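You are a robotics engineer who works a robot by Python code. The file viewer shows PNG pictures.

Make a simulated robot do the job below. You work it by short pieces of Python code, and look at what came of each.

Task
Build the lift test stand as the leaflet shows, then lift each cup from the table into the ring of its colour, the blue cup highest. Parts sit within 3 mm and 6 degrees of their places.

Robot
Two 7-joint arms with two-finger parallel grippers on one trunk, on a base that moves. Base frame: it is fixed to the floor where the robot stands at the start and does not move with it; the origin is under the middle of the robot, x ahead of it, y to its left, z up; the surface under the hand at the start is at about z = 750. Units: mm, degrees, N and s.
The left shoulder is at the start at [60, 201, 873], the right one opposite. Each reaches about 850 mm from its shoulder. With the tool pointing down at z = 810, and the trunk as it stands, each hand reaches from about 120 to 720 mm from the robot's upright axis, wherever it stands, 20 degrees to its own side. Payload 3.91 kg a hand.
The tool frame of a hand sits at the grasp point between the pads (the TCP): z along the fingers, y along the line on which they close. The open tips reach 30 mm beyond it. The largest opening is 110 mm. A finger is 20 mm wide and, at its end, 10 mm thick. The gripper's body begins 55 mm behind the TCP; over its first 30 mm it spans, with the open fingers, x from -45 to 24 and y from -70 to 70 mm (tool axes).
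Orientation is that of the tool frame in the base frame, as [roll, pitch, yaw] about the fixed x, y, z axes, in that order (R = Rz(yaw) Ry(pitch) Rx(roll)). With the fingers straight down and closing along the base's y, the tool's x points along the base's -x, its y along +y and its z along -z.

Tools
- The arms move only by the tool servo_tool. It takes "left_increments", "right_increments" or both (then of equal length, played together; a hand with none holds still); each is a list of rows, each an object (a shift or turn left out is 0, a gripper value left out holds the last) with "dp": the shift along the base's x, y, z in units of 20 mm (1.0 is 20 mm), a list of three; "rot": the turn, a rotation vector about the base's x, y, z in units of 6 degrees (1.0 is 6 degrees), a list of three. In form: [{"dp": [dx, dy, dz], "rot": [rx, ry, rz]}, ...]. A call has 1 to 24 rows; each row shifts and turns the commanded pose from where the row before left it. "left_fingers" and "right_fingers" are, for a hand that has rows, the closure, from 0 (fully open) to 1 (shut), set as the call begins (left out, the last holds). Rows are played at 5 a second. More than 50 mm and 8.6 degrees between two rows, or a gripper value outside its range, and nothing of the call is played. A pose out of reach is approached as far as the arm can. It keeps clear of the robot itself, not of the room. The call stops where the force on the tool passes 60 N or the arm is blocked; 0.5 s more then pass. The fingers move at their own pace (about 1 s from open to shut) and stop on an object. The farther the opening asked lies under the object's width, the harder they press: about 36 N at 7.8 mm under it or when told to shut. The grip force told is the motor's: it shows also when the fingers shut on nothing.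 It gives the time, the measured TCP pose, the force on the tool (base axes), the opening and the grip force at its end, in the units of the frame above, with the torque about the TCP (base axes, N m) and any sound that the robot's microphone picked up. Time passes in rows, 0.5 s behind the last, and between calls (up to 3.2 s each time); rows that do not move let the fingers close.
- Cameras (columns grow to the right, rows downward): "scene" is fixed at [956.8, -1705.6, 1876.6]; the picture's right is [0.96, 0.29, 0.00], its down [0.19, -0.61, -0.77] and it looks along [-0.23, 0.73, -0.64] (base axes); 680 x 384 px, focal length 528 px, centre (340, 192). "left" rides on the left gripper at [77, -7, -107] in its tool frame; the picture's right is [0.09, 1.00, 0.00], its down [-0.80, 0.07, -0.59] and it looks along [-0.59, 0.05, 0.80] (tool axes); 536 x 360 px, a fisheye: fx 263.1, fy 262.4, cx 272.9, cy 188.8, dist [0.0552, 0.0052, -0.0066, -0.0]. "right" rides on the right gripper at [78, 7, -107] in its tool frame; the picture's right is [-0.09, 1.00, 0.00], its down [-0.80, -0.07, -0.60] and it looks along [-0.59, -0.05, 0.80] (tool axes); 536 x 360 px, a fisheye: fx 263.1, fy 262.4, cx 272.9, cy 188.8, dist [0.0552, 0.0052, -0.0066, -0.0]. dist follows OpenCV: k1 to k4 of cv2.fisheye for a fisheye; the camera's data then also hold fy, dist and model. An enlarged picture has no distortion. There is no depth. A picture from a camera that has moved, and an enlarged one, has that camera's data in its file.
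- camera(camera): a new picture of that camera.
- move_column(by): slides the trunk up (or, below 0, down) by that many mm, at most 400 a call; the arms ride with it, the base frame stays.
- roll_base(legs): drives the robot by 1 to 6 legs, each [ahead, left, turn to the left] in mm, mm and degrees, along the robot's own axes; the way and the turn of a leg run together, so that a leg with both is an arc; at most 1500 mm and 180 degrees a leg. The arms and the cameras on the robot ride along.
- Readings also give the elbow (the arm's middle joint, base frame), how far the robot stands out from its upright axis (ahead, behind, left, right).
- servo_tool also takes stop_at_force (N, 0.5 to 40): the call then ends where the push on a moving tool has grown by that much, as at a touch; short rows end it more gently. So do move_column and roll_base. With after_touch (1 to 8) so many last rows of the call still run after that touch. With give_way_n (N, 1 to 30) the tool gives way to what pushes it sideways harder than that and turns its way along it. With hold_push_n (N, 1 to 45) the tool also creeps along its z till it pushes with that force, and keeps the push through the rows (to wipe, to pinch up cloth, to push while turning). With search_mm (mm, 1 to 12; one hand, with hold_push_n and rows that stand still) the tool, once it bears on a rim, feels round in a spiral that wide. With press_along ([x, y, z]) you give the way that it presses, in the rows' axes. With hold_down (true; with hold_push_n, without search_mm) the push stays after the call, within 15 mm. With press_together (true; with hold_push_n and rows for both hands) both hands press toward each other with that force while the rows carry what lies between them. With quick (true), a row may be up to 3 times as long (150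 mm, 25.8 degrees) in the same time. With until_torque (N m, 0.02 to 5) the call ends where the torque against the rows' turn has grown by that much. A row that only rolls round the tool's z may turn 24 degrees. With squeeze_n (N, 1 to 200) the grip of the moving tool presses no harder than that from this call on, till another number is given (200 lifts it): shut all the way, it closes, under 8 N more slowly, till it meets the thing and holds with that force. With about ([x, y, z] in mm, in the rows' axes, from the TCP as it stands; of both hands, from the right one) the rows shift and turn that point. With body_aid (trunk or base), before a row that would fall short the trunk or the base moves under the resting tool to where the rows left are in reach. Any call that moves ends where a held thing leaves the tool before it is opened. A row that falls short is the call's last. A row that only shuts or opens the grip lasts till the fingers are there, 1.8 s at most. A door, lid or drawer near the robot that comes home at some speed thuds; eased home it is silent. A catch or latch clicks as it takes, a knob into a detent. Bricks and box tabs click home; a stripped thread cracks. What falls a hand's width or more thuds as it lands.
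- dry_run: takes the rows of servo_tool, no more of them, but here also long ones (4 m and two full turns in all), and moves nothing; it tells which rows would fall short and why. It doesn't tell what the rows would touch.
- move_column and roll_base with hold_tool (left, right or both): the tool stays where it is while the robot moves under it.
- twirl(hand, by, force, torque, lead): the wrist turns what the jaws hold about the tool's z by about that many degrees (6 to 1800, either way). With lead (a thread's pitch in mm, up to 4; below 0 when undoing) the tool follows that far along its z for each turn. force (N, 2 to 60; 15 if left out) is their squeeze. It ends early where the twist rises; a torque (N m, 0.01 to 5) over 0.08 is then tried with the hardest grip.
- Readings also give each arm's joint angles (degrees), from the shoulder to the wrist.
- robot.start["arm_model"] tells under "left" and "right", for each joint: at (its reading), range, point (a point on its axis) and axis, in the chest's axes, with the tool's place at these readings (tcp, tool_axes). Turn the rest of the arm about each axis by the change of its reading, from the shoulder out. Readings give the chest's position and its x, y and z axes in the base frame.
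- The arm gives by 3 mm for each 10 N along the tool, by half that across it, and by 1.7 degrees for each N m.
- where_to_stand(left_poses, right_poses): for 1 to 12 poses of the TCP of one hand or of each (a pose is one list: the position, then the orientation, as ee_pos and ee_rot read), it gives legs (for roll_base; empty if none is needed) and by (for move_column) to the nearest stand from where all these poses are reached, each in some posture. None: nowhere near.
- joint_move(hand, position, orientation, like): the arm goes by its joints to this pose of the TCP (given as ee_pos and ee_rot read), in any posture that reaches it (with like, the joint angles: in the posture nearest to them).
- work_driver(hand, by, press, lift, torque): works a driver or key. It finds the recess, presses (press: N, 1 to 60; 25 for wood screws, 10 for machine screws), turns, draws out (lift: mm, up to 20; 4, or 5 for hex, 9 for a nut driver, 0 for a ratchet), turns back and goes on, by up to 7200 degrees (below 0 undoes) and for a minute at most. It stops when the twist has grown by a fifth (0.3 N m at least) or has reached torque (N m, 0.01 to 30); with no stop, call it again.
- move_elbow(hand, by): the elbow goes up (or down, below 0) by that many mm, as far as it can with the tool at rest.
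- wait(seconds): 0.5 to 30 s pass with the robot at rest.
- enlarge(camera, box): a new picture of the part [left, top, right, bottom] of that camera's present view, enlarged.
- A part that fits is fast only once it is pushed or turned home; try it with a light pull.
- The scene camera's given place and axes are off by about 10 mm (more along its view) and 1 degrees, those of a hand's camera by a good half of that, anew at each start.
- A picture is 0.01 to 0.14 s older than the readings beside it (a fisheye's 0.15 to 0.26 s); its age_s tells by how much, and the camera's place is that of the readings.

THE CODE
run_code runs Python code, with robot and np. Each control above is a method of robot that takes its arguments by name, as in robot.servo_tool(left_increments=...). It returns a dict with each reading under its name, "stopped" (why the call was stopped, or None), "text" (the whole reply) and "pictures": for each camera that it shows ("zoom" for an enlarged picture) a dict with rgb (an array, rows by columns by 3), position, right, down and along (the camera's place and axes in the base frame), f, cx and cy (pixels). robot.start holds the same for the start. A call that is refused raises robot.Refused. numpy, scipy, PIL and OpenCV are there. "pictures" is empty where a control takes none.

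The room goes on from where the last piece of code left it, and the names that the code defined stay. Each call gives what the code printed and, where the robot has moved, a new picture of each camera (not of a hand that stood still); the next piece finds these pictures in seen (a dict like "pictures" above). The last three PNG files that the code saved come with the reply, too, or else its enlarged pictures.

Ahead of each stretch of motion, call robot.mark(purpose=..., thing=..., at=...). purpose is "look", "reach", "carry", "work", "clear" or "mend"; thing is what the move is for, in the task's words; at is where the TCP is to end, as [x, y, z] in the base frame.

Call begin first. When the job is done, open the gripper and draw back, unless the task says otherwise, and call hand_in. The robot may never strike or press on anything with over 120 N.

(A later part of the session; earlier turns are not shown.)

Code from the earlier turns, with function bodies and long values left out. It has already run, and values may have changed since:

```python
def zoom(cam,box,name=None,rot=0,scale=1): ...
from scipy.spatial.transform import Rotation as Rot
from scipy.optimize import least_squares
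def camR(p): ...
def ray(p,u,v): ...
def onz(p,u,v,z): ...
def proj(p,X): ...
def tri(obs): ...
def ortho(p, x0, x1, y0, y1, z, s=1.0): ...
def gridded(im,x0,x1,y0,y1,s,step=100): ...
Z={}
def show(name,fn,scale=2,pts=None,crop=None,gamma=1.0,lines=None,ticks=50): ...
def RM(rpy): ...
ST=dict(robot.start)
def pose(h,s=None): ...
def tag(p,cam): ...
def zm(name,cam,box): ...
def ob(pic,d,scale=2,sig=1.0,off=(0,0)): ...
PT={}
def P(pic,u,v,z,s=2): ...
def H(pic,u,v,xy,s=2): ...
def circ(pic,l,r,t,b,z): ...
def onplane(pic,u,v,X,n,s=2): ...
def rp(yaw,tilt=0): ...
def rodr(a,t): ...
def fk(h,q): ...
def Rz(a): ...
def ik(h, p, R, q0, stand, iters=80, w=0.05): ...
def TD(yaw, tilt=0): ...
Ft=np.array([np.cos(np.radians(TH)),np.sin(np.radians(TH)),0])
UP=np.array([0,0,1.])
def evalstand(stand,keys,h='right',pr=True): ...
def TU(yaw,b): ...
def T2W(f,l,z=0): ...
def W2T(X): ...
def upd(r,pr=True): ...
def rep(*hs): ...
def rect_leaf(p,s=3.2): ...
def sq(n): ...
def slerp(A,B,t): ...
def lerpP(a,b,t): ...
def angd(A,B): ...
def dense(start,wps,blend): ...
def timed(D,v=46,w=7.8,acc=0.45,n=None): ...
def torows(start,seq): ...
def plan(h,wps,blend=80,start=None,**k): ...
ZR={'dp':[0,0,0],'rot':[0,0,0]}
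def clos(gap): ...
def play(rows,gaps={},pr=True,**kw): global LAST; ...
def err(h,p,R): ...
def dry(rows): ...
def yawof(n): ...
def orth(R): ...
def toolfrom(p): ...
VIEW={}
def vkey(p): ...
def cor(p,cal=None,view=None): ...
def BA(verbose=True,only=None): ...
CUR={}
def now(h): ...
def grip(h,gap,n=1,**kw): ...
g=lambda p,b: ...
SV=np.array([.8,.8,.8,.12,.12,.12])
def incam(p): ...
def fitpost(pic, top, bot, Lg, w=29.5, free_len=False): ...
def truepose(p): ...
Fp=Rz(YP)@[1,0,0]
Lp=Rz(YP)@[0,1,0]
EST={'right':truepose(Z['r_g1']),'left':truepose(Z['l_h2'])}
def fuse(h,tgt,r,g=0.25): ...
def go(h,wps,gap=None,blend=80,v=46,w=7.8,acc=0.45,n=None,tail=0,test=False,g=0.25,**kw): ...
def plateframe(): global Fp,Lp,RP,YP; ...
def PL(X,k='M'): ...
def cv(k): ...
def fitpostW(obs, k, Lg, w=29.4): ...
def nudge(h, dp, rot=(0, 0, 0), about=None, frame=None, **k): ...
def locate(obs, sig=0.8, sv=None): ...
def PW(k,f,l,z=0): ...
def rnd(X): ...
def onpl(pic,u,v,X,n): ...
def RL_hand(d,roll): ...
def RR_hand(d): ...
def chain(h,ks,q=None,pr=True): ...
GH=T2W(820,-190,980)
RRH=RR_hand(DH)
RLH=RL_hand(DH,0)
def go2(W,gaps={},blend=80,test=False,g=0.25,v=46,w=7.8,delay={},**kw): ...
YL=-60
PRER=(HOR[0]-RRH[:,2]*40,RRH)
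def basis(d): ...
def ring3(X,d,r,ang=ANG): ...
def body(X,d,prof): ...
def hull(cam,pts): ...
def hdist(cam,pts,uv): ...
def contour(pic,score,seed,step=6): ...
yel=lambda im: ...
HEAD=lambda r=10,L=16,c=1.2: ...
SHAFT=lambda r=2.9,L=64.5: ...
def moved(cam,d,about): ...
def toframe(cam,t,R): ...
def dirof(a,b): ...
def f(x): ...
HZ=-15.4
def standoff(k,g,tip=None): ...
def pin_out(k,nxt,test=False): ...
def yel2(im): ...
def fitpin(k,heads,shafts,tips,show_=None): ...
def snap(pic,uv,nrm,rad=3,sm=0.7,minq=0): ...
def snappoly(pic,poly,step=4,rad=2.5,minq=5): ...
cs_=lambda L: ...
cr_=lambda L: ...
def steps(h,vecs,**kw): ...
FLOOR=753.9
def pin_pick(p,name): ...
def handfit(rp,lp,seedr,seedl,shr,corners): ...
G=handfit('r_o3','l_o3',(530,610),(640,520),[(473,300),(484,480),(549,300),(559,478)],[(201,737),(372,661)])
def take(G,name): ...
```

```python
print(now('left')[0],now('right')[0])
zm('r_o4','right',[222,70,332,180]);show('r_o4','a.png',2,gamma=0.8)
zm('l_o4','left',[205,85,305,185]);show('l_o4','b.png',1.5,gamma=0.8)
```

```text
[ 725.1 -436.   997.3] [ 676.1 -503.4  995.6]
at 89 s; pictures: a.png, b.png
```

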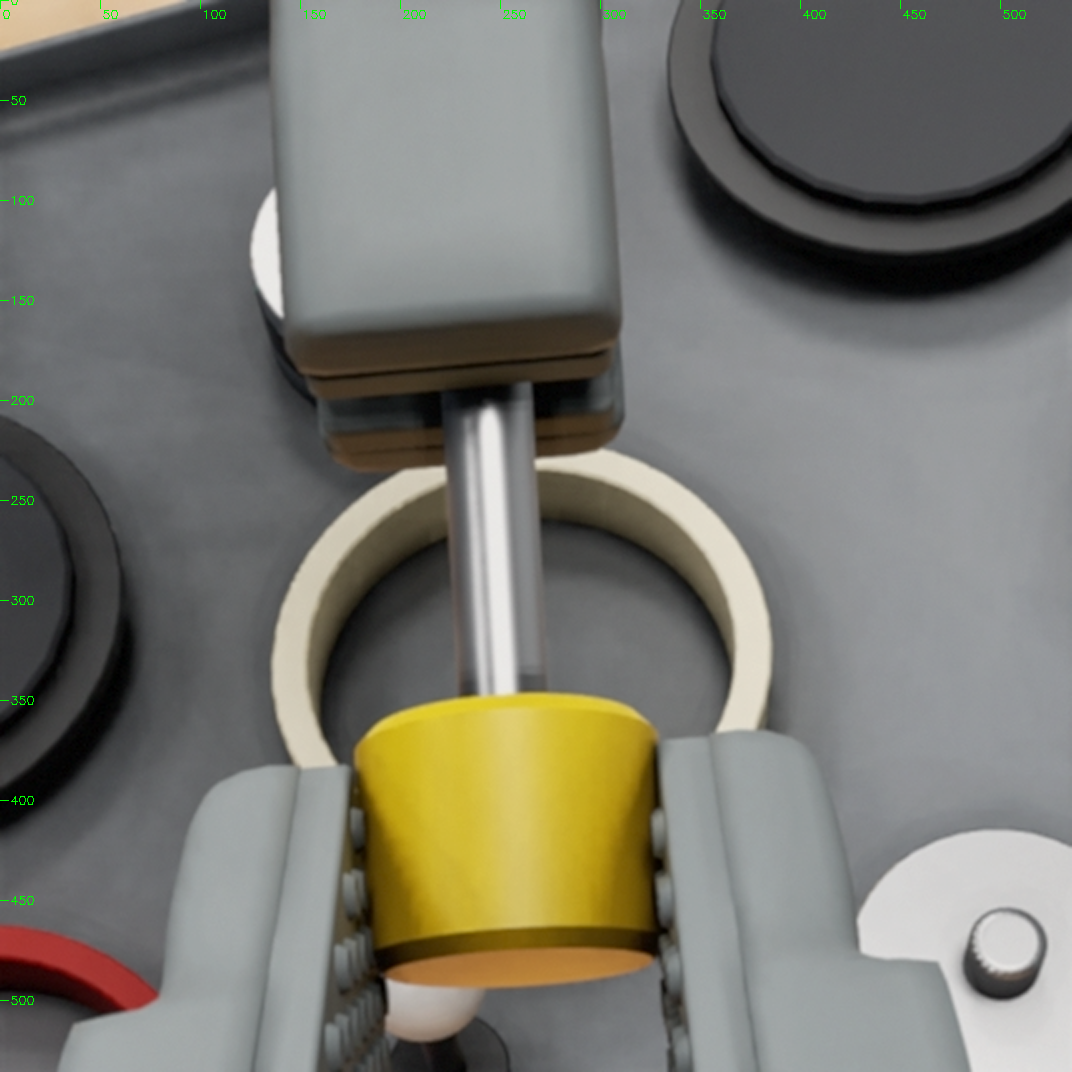

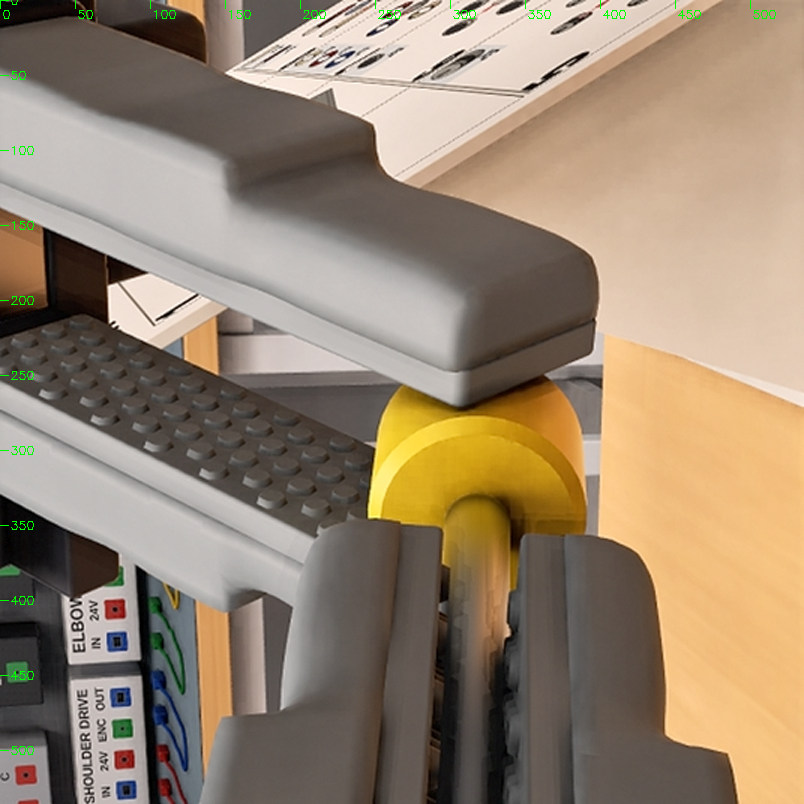

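```python
TIP=np.array([47.9,-0.4,65.3]);p3=PT['pin3'].copy()
EST['right']=lerpP(EST['right'],lerpP(pose('right'),CUR['right'],0.5),0.6)
W=pin_out('M',[(p3+[0,0,130]-Ft*20,TD(YL),60),(p3+[0,0,45],TD(YL))])
robot.mark(purpose='clear',thing='second pin',at=rnd(EST['left'][0]))
grip('left',24)
robot.mark(purpose='carry',thing='second pin',at=rnd(standoff('M',-49)))
go2(W)
```

```text
t 90.0 stopped None
   ["left joints allow a turn about the tool's z of: [210.0, -230.0]"]
left pos [725.8, -435.6, 998.1] rot [-105.1, -0.1, 143.1] F [0.7, 0.2, -1.0] M [-0.01, -0.01, 0.04] gap 23.7 grip 0.1 q [21.8, 68.7, 49.6, 104.5, 17.4, 31.7, -20.4]
base [408.3, -188.3, -21.6] chest [409.9, -191.2, 1100.8]
t 94.0 stopped None
   ["left joints allow a turn about the tool's z of: [170.0, -200.0]", "right joints allow a turn about the tool's z of: [150.0, -190.0]"]
right pos [203.2, -774.0, 797.2] rot [-180.0, -39.8, -24.9] F [1.0, 0.5, -0.4] M [-0.03, -0.01, 0.03] gap 18.4 grip 35.7 q [86.6, 54.0, -38.0, 89.0, 81.3, 77.2, 17.8]
left pos [977.1, -431.6, 861.3] rot [-179.9, 0.3, 120.2] F [0.2, 1.3, -0.6] M [0.02, 0.0, -0.01] gap 23.7 grip 0.1 q [-16.1, 78.1, 7.0, 46.2, -28.4, 65.0, -6.0]
base [408.2, -188.3, -21.6] chest [409.2, -192.2, 1101.3]
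  err [-1.1 -2.1 -3.1] [0.08, 0.18, 0.33]
  err [-1.6  0.3 -2.9] [-0.31, -0.06, 0.2]
at 94 s; pictures: scene, right, left
```

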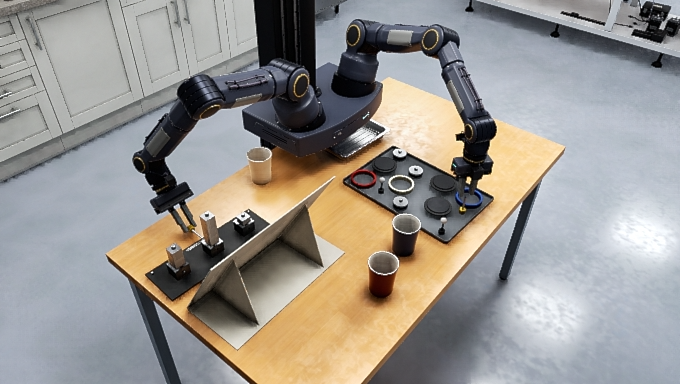

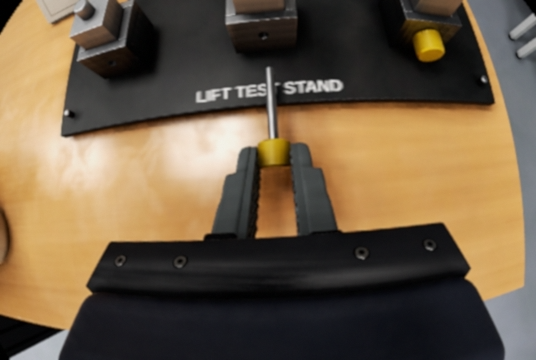

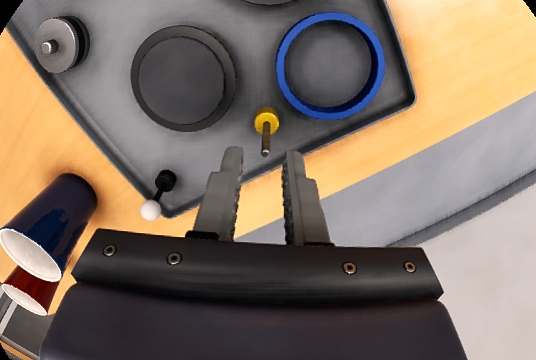

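```python
print(now('right')[0],standoff('M',24))
zm('r_j1','right',[205,25,345,180]);show('r_j1','a.png',2,gamma=0.7)
zm('r_j2','right',[70,20,470,200]);show('r_j2','b.png',2,gamma=0.7)
zm('s_j1','scene',[150,200,264,264]);c=proj(cv('s_j1'),PW('M',-75,0,HZ))[0].round().astype(int);CR=(c[0]-75,c[1]-65,c[0]+75,c[1]+65);print(CR);show('s_j1','c.png',7,crop=CR,gamma=0.7)
```

```text
[ 203.8 -775.4  798. ] [ 204.3 -771.9  800.3]
(np.int64(206), np.int64(129), np.int64(356), np.int64(259))
at 94 s; pictures: a.png, b.png, c.png
```

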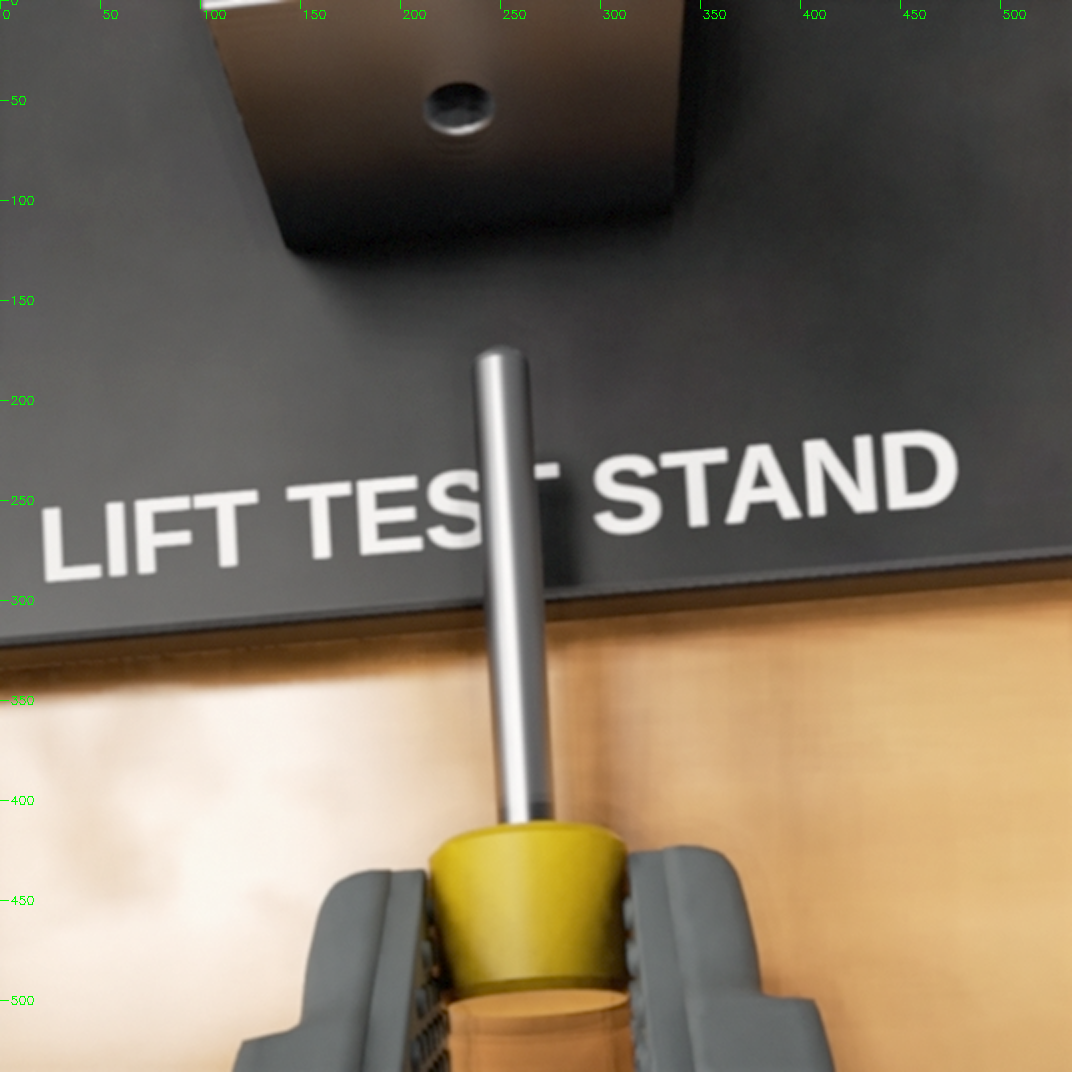

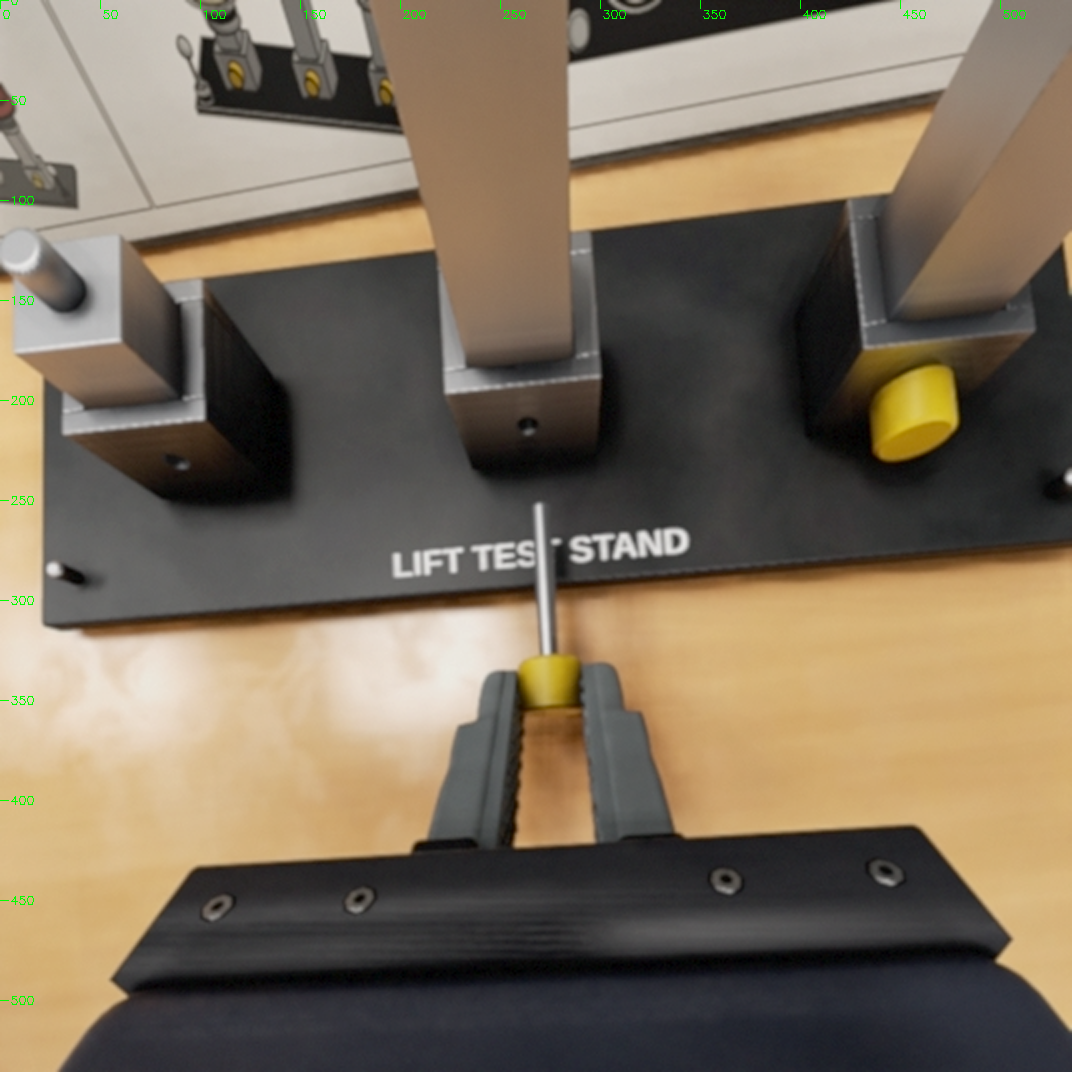

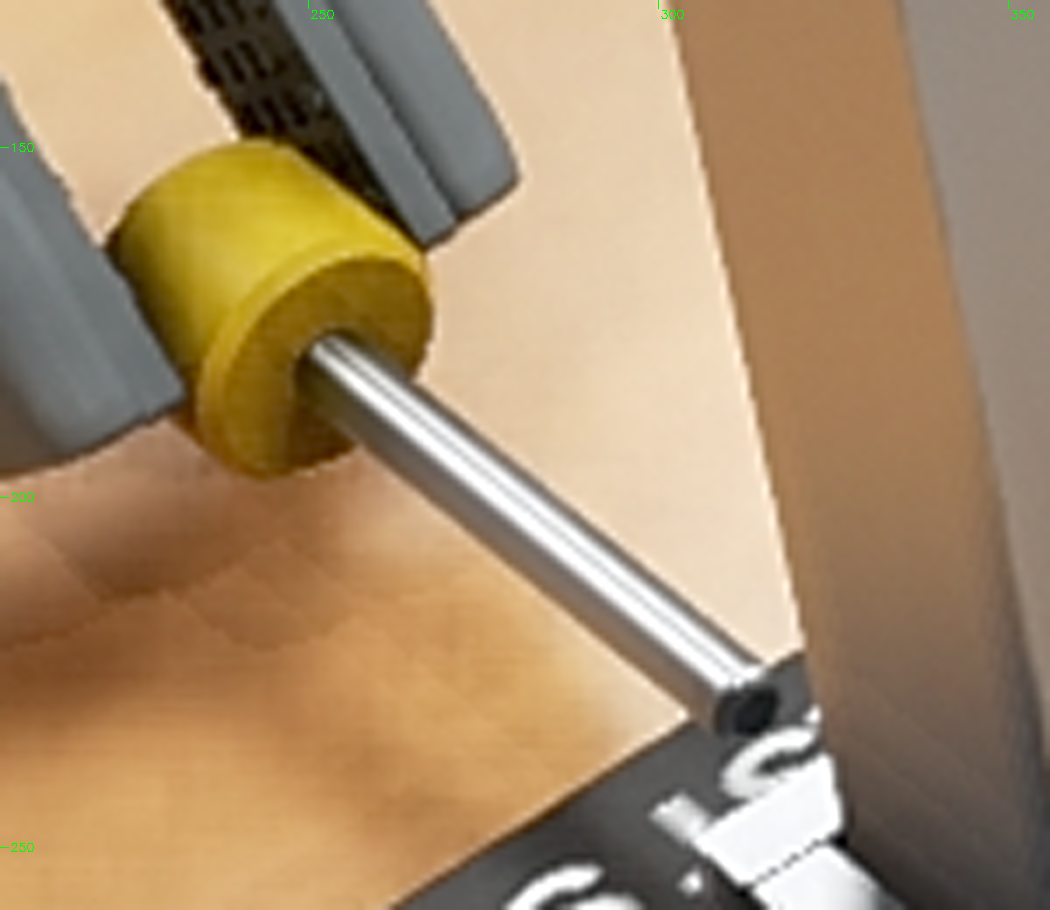

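```python
EST['right']=locate([('r_j2',PW('M',-22,22),444,392),('r_j2',PW('M',-22,-22),603,376),('r_j2',PW('M',22,-22),591,231),('r_j2','studL',53,568),('r_j2','pfl',43,623),('r_j2',PW('L',-22,22),63,433),('r_j2',PW('L',-22,-22),207,418),('r_j2',PW('L',22,-22),203,280),('r_j2',PW('R',-22,22),863,347),('r_j2',PW('R',-22,-22),1034,329),('r_j2',PW('R',22,22),847,200),('r_j1',PW('M',-22,0,-15.6),459,108)])
cs_=lambda L:np.array(L)/7+CR[:2]
c2=cs_([(112,236),(150,185),(200,152),(245,140),(428,280),(432,315),(420,365),(340,456),(280,476),(240,467),(205,435)])
s2=cs_([(420,390),(600,537),(745,657),(370,452),(540,590),(688,712)])
c1=np.array([(440,843),(465,830),(570,821),(605,828),(470,1012),(530,1016),(600,1009)])/2
s1=[(501,346),(472,368),(530,368),(498,820),(553,815),(486,590),(544,590)]
x,tipT,dT=fitpin('M',{'r_j1':c1,'s_j1':c2},{'r_j1':s1,'s_j1':s2*2},[('s_j1',*(cs_([(750,708)])[0]*2))],[('r_j1',(150,150,380,536),2.5),('s_j1',CR,7)])
print('tri tip',[np.round(q,2) for q in (lambda a:(PL(a[0],'M'),a[1]))(tri([(cv('s_j1'),*cs_([(750,708)])[0]),(cv('r_j1'),250.5,177)]))])
```

```text
view [-0.87, 2.02, -1.4, -0.09, -0.02, 0.04] res [0.5, 0.8, -1.7, 0.6, -0.7, -0.6, 1.2, 0.2, 0.7, 1.2, 0.2, 0.4, -1.0, 0.4, -0.1, -1.7, 0.1, 1.3, 0.0, 1.3, 0.2, -1.0, -0.0, -0.5]
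tip F,L,Z [-46.32, -2.58, -18.78] pitch(down+),yaw [-0.69, -0.43] len,r [65.76, 2.85] sd [0.22, 0.11, 0.36, 0.62, 0.21]
tip in tool [48.31, 0.71, 65.25] dir [0.773, 0.012, 0.634] rear [-2.54, -0.11, 23.56]
tri tip [array([-46.2,  -2.6, -18.6]), array([0., 0.])]
at 94 s; pictures: a.png, b.png
```

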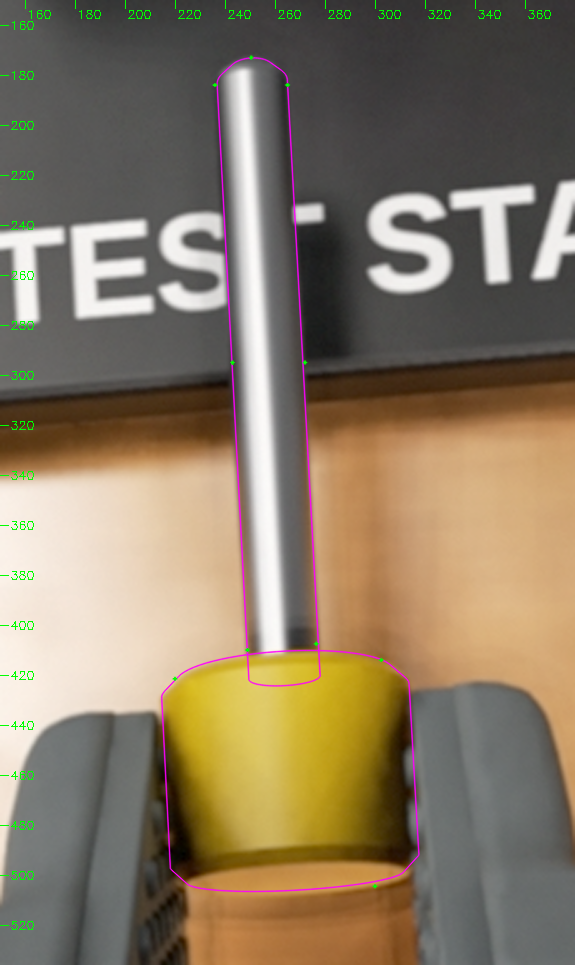

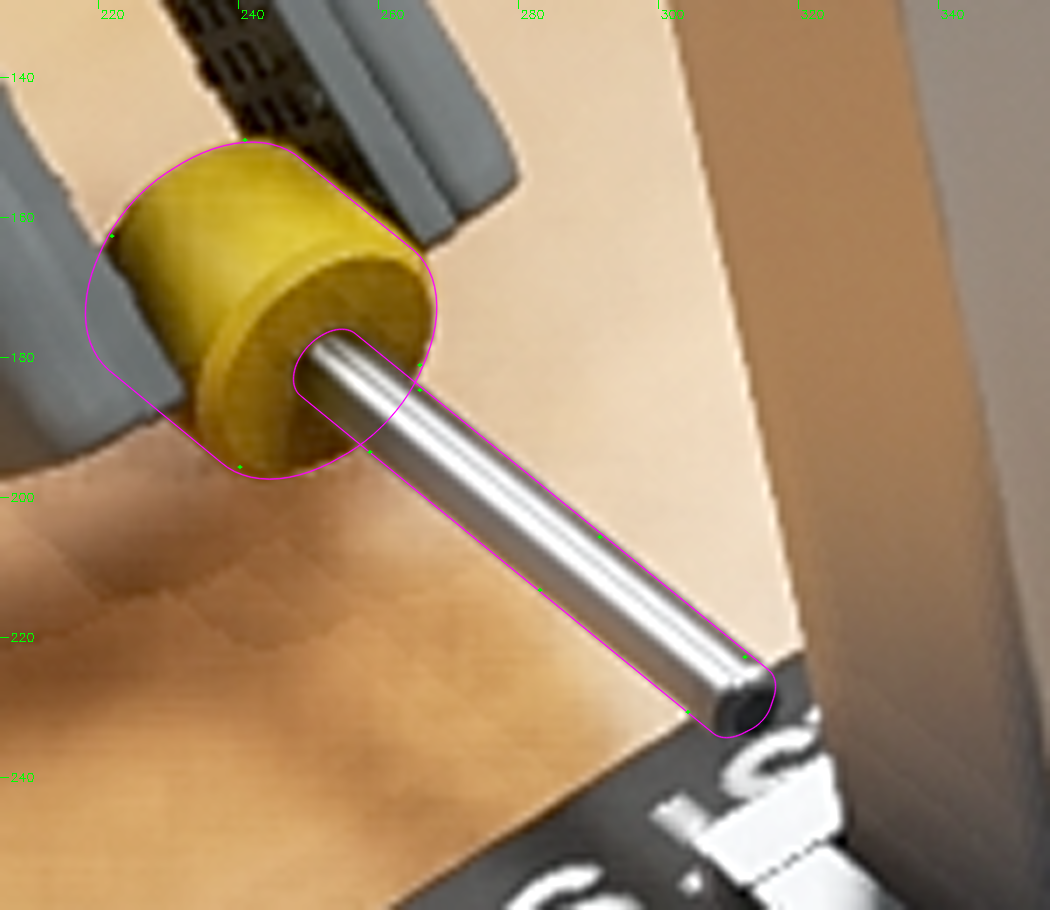

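```python
tg=nudge('right',[22.0,1.7,3.1],[0,0.3,0.4],tipT)
go('right',[tg],v=8,g=0)
```

```text
t 95.5 stopped None
   ["right joints allow a turn about the tool's z of: [150.0, -190.0]"]
right pos [223.9, -781.3, 803.0] rot [-179.8, -39.7, -24.5] F [0.0, 0.0, -0.7] M [0.0, 0.03, 0.02] gap 18.4 grip 35.7 q [83.9, 52.2, -37.8, 91.0, 81.2, 75.6, 18.6]
base [408.3, -188.3, -21.6] chest [409.3, -192.2, 1101.3]
  err [0.5 0.4 2.9] [0.17, -0.04, 0.16]
at 96 s; pictures: scene, right
```

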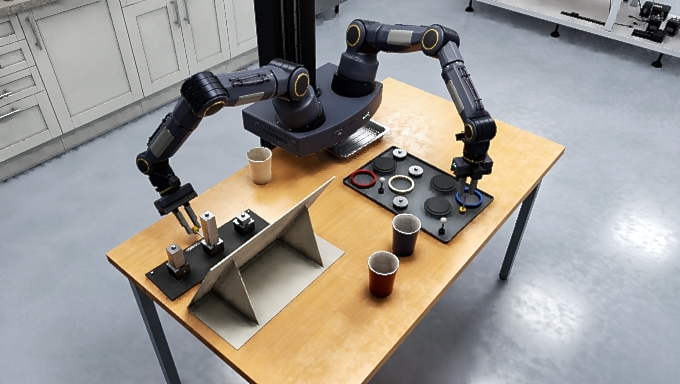

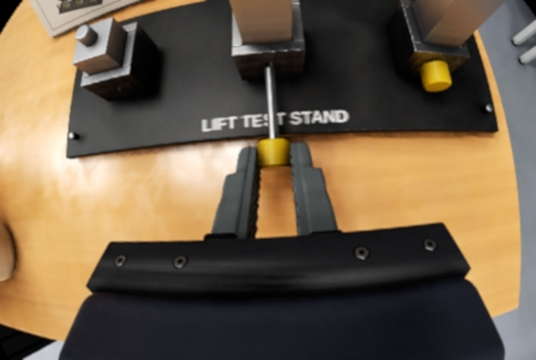

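```python
print(now('right')[0],tg[0])
zm('r_j3','right',[225,25,310,110]);show('r_j3','a.png',2,gamma=0.6)
zm('r_j4','right',[70,20,470,200]);show('r_j4','b.png',2,gamma=0.7)
zm('s_j3','scene',[150,200,264,264]);show('s_j3','c.png',7,crop=CR,gamma=0.7)
```

```text
[ 224.  -780.7  802.7] [ 223.4 -781.7  800.1]
at 96 s; pictures: a.png, b.png, c.png
```

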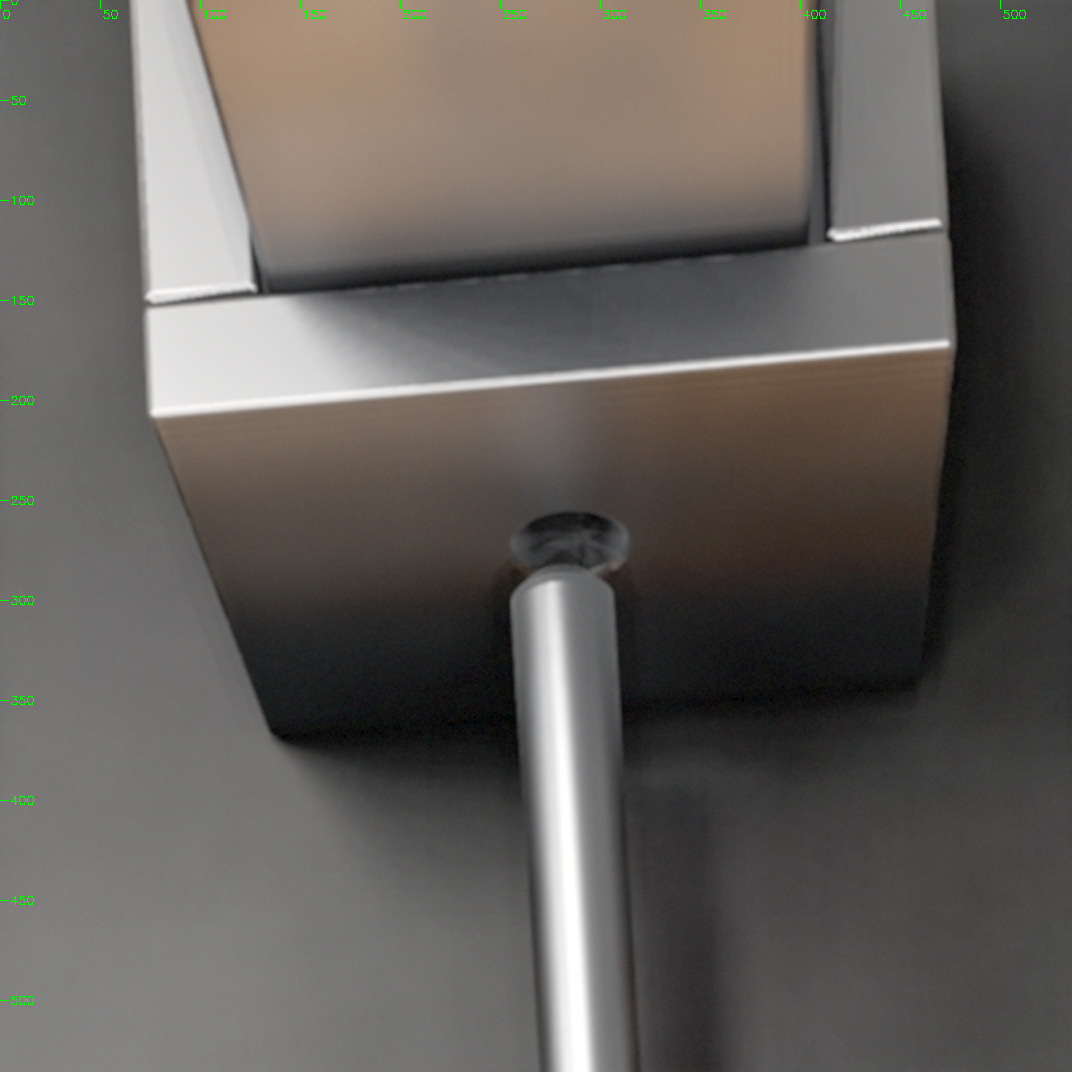

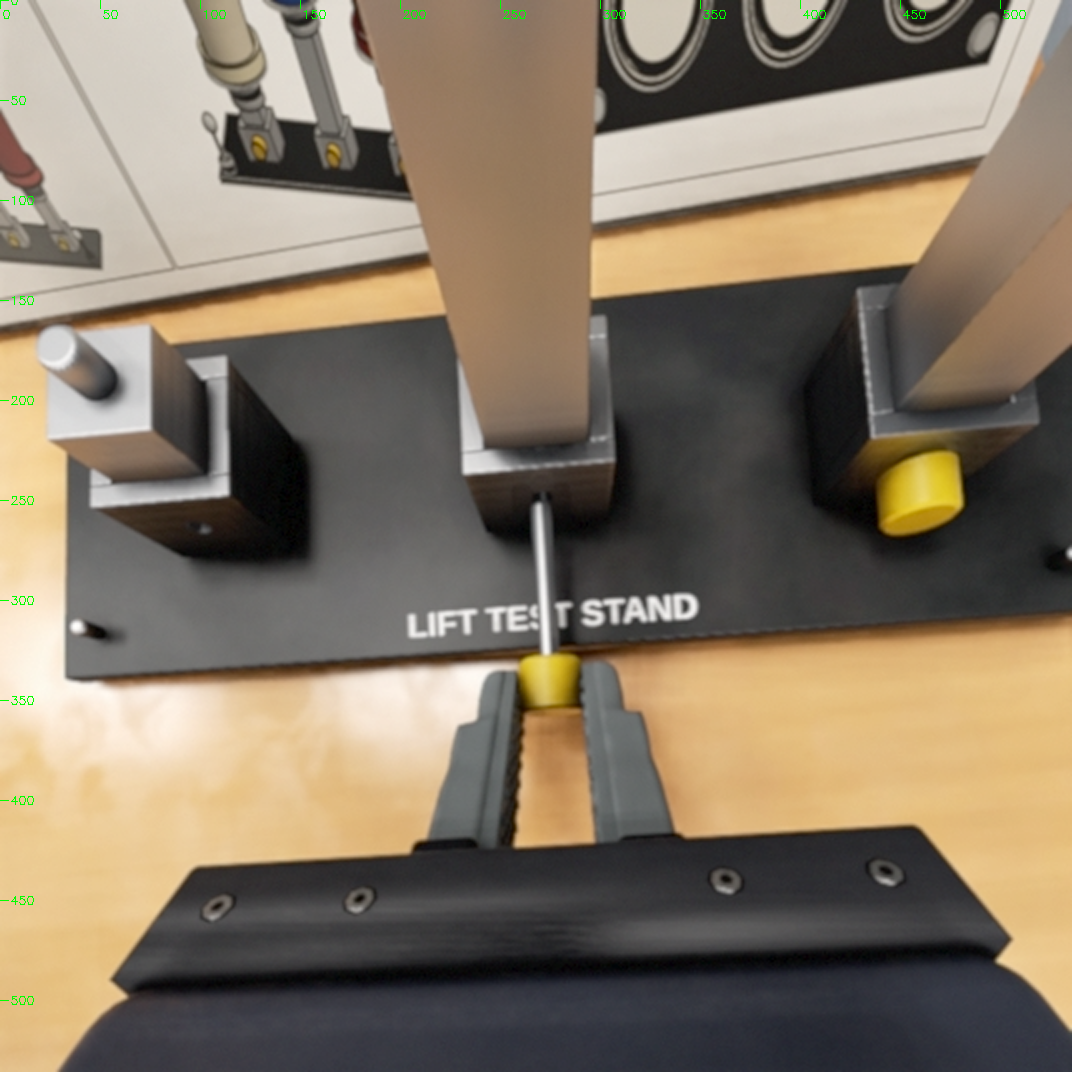

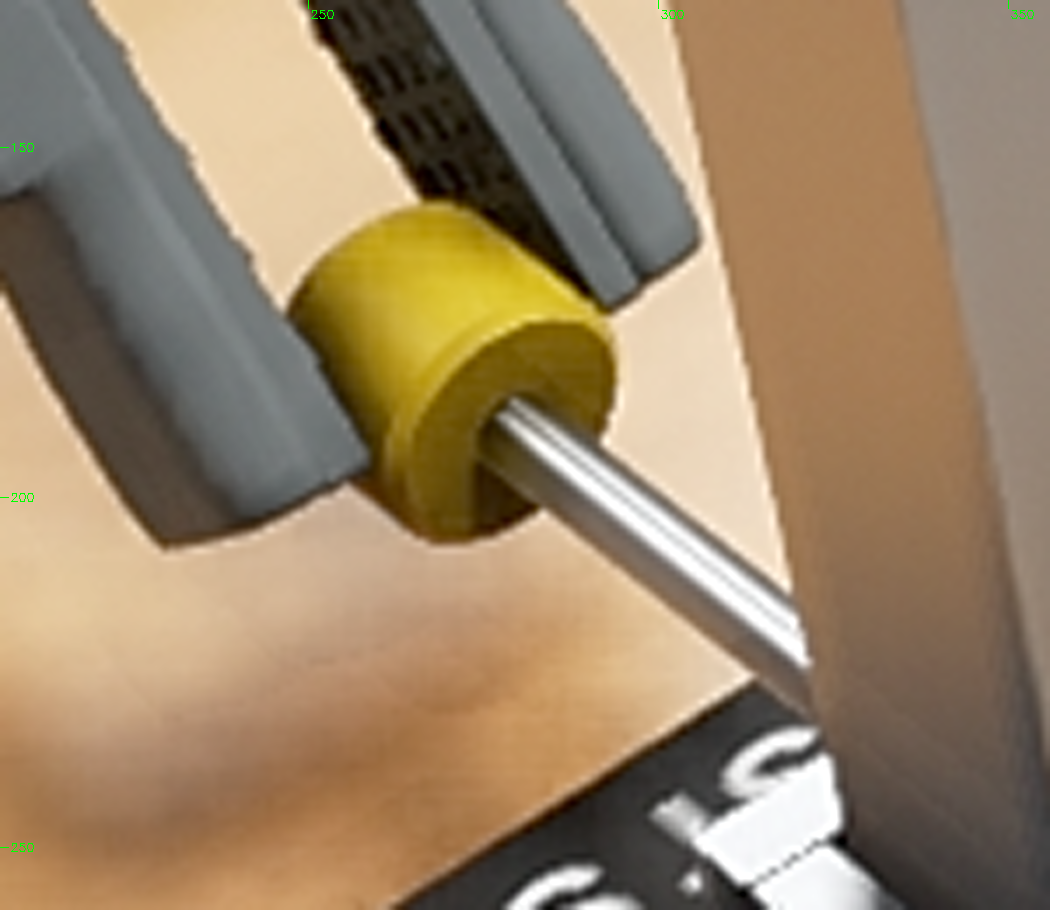

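```python
def locate2(obs,extra,sig=0.8):
    # extra: (scene pic, point in tool, u, v (pixels), sigma)
    p0=Z[obs[0][0]];k=vkey(p0);t0,R0_=toolfrom(p0)
    def f(d):
        R=Rot.from_rotvec(np.radians(d[3:])).as_matrix()@R0_;t=t0+d[:3]
        return np.concatenate([(proj(cor(Z[p],None,{k:d}),PT[X] if isinstance(X,str) else X)[0]-(u/2,v/2))/sig for p,X,u,v in obs]+[(proj(cv(p),t+R@X)[0]-(u,v))/s for p,X,u,v,s in extra]+[d/SV])
    s=least_squares(f,np.zeros(6));VIEW[k]=s.x;print('view',np.round(s.x,2).tolist(),'res',np.round(s.fun[:-6],1).tolist());return truepose(p0)
hf=tipT-dT*49.8;tp,Rp=truepose(Z['r_j1']);uv=proj(cv('s_j1'),tp+Rp@hf)[0]+np.array([184,64])/7
EST['right']=locate2([('r_j3',PW('M',-22,22),149,415),('r_j3',PW('M',-22,-22),955,344),('r_j4',PW('M',22,-22),607,315),('r_j4','studL',78,626),('r_j4','pfl',66,677),('r_j4',PW('L',-22,22),90,507),('r_j4',PW('L',-22,-22),231,497),('r_j4',PW('L',22,-22),227,356),('r_j4',PW('R',-22,22),871,436),('r_j4',PW('R',-22,-22),1038,423),('r_j4',PW('R',22,22),857,288)],[('s_j3',hf,*uv,0.4)])
t,R=EST['right'];print('err plate axes',(t-tg[0])@RP,np.round(np.degrees(Rot.from_matrix(R@tg[1].T).as_rotvec())@RP,2).tolist())
print('tip',PL(t+R@tipT,'M').round(2).tolist(),'dir',(R@dT@RP).round(3).tolist(),'hole',[PL(onpl('r_j3',u,v,PW('M',-22,0),Fp),'M').round(1) for u,v in((570,545),(511,549),(629,541))])
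print('tip px',proj(cv('r_j3'),t+R@tipT)*2)
```

```text
view [-1.67, 0.51, -0.2, -0.0, 0.02, -0.03] res [-0.2, 0.5, -0.0, 0.2, -1.1, -0.4, 0.5, -0.4, 0.7, 0.3, 0.8, -0.7, -0.8, -2.1, 0.3, -1.1, -0.4, 0.4, -0.7, -0.7, -0.3, -0.2, 1.6, 0.2]
err plate axes [-1.7  1.   2.4] [0.09, -0.07, 0.1]
tip [-25.97, 0.26, -13.21] dir [1.0, 0.001, 0.008] hole [array([-22.,  -0., -16.]), array([-22. ,   3.5, -15.9]), array([-22. ,  -3.6, -16.1])]
tip px [[565.2 583.7]]
at 96 s; pictures: none, as the robot has not moved
```

```python
def insert(tipF,dl,dz,name):
    gap=-22-tipF
    vec=[Fp*(gap-1.2)*0.4+Lp*dl*0.7+UP*dz*0.7,Fp*(gap-1.2)*0.6+Lp*dl*0.3+UP*dz*0.3]+[Fp*s for s in [1.2]+[1.5]*6+[4.35]*6+[1.7]*3+[3]*2+[1.5]*3]
    robot.mark(purpose='work',thing=name,at=rnd(EST['right'][0]+Fp*(gap+49.7)))
    return steps('right',vec,stop_at_force=6)
insert(-26,-0.25,-2.4,'second pin')
```

```text
t 100.3 stopped None
   ["right joints allow a turn about the tool's z of: [150.0, -190.0]"]
right pos [271.0, -804.1, 800.7] rot [-180.0, -39.4, -24.7] F [-4.6, 1.4, 0.1] M [0.01, 0.02, -0.05] gap 18.4 grip 35.9 q [77.7, 50.3, -35.9, 93.9, 83.7, 69.8, 21.1]
base [408.2, -188.3, -21.6] chest [409.1, -192.1, 1101.3]
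  moved [54.3 -0.9 -1.8] of [54.7 -0.3 -2.4]
at 100 s; pictures: scene, right
```

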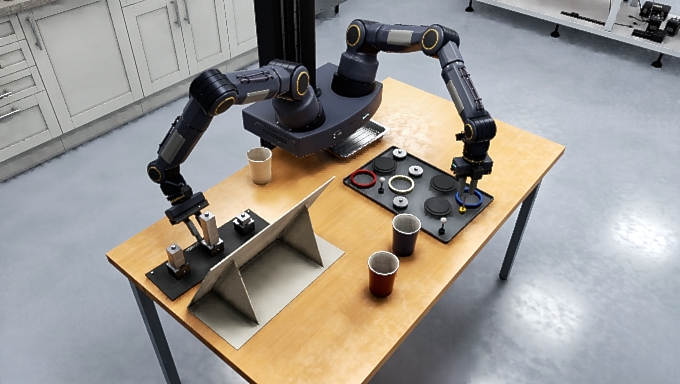

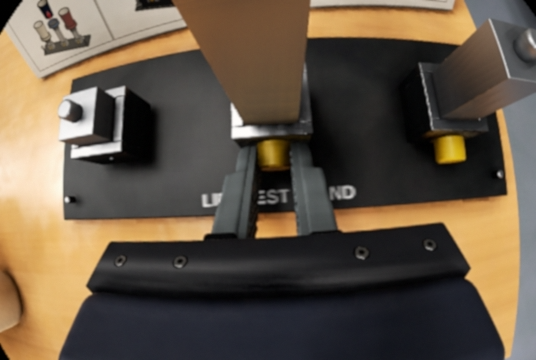

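```python
print(now('right')[0],now('left')[0])
zm('r_j6','right',[225,100,320,195]);show('r_j6','a.png',1.5,gamma=0.55)
zm('s_j6','scene',[150,210,264,274]);show('s_j6','c.png',2,gamma=0.7)
zm('l_p4','left',[30,25,300,225]);show('l_p4','b.png',2,gamma=0.7)
```

```text
[ 271.3 -803.7  801.8] [ 976.8 -433.   862.6]
at 100 s; pictures: a.png, c.png, b.png
```

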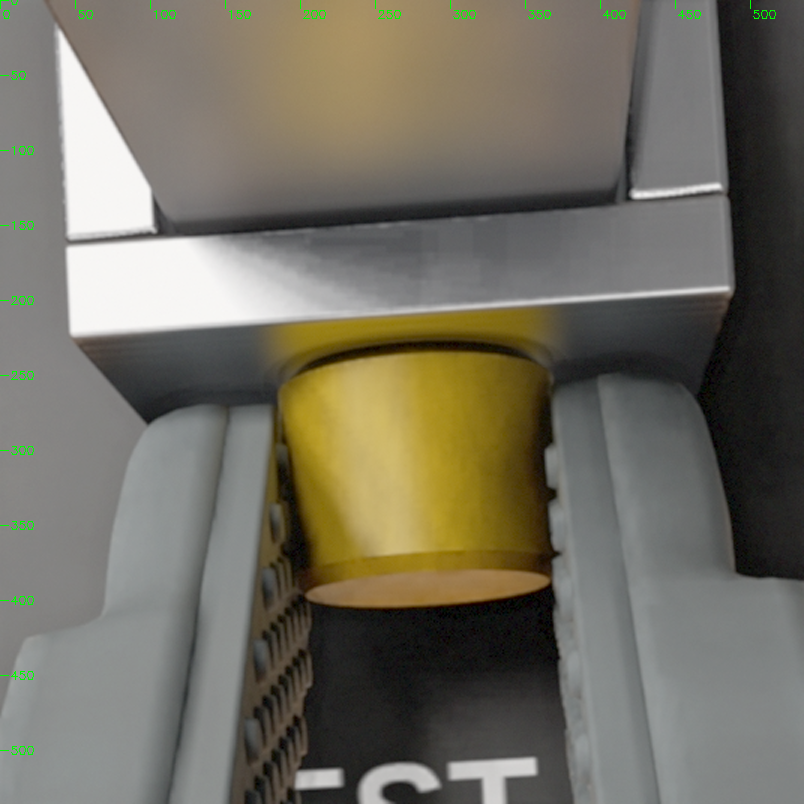

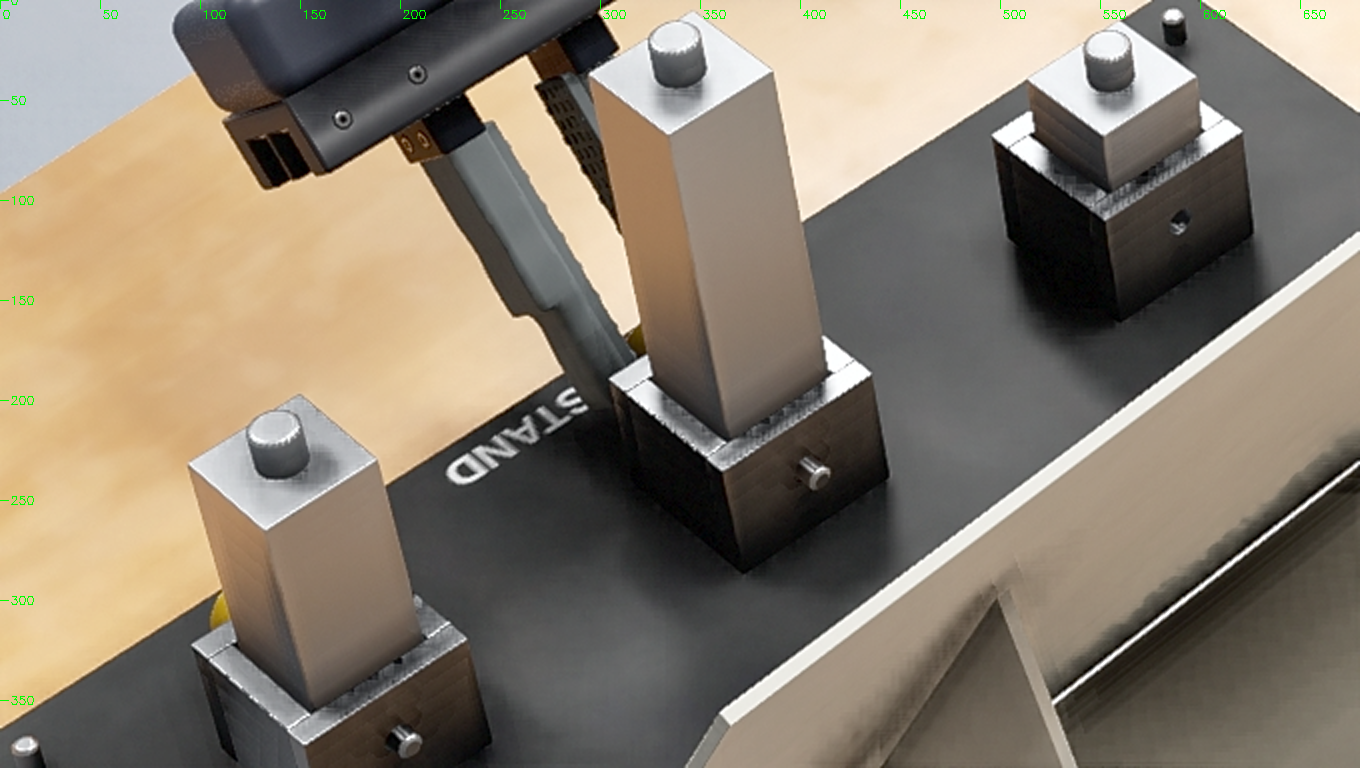

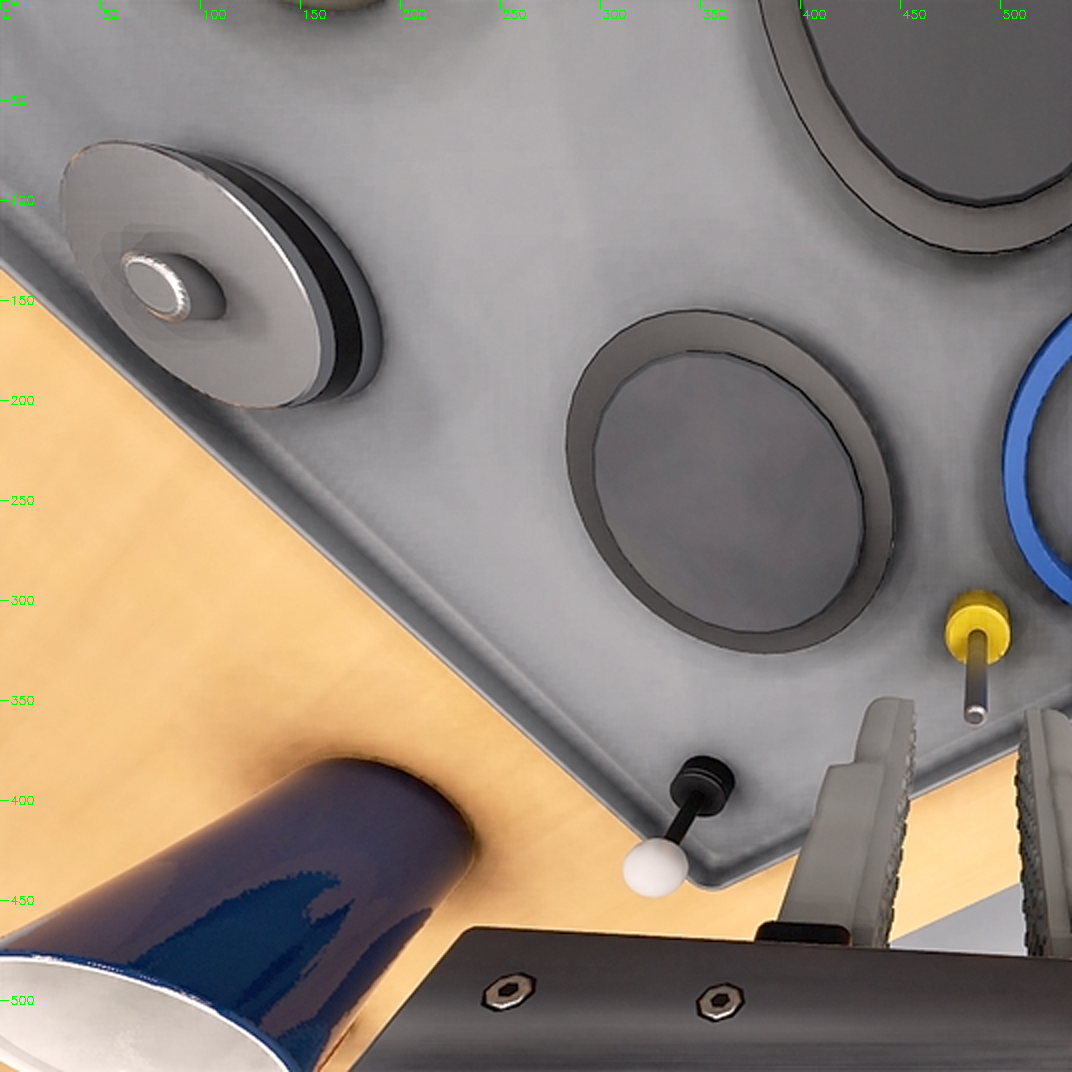

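```python
EST['left']=locate([('l_p4','cellC',152,285),('l_p4','ball2',655,867),('l_p4','pin3',975,715)])
EST['right']=lerpP(EST['right'],CUR['right'],0.3)
pin_pick(PT['pin3'],'third pin')
```

```text
view [0.64, 0.71, -0.48, 0.02, -0.05, -0.02] res [0.3, -0.4, 0.4, 0.3, -0.1, -0.1]
t 101.9 stopped None
   ["left joints allow a turn about the tool's z of: [170.0, -200.0]", "right joints allow a turn about the tool's z of: [150.0, -190.0]"]
left pos [982.0, -431.9, 821.6] rot [179.7, -0.2, 119.7] F [0.4, 0.2, -0.4] M [0.01, -0.01, -0.03] gap 23.7 grip 0.0 q [-15.3, 83.0, 6.2, 43.2, -29.0, 63.0, -6.9]
right pos [271.2, -804.4, 800.9] rot [-179.8, -39.3, -24.8] F [0.2, -0.2, 0.8] M [-0.01, -0.04, -0.02] gap 40.1 grip 0.1 q [77.5, 50.3, -36.0, 93.9, 83.5, 69.7, 21.4]
base [408.3, -188.3, -21.6] chest [409.5, -192.3, 1101.3]
  err [ 3.3 -0.  -0.6] [0.32, -0.16, -0.3]
t 103.0 stopped None
   ["left joints allow a turn about the tool's z of: [170.0, -200.0]"]
left pos [981.5, -431.8, 821.8] rot [179.7, -0.2, 119.7] F [-0.7, 0.1, -0.4] M [-0.02, 0.03, 0.01] gap 4.7 grip 35.9 q [-15.3, 82.9, 6.1, 43.3, -29.0, 63.0, -6.8]
base [408.2, -188.3, -21.6] chest [409.4, -192.2, 1101.3]
[ 0.9  0.  64.6]
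t 106.7 stopped None
   ["left joints allow a turn about the tool's z of: [210.0, -230.0]", "right joints allow a turn about the tool's z of: [140.0, -220.0]"]
left pos [726.7, -436.3, 1000.4] rot [-105.2, -0.1, 142.8] F [0.4, 0.8, -0.4] M [-0.02, -0.01, 0.0] gap 4.7 grip 36.1 q [21.7, 68.6, 50.1, 104.2, 16.4, 32.0, -19.3]
right pos [657.0, -526.9, 1014.8] rot [-180.0, -55.0, 52.9] F [-0.4, -0.1, 0.5] M [-0.05, 0.02, 0.0] gap 40.1 grip 0.1 q [20.9, 15.3, -13.2, 123.2, 45.9, 60.2, 38.8]
base [408.2, -188.3, -21.6] chest [409.1, -192.0, 1100.3]
  err [0.9 0.3 3.7] [0.22, -0.04, -0.0]
  err [ 1.3  0.6 -1.9] [0.0, 0.0, 0.1]
at 107 s; pictures: scene, right, left
```

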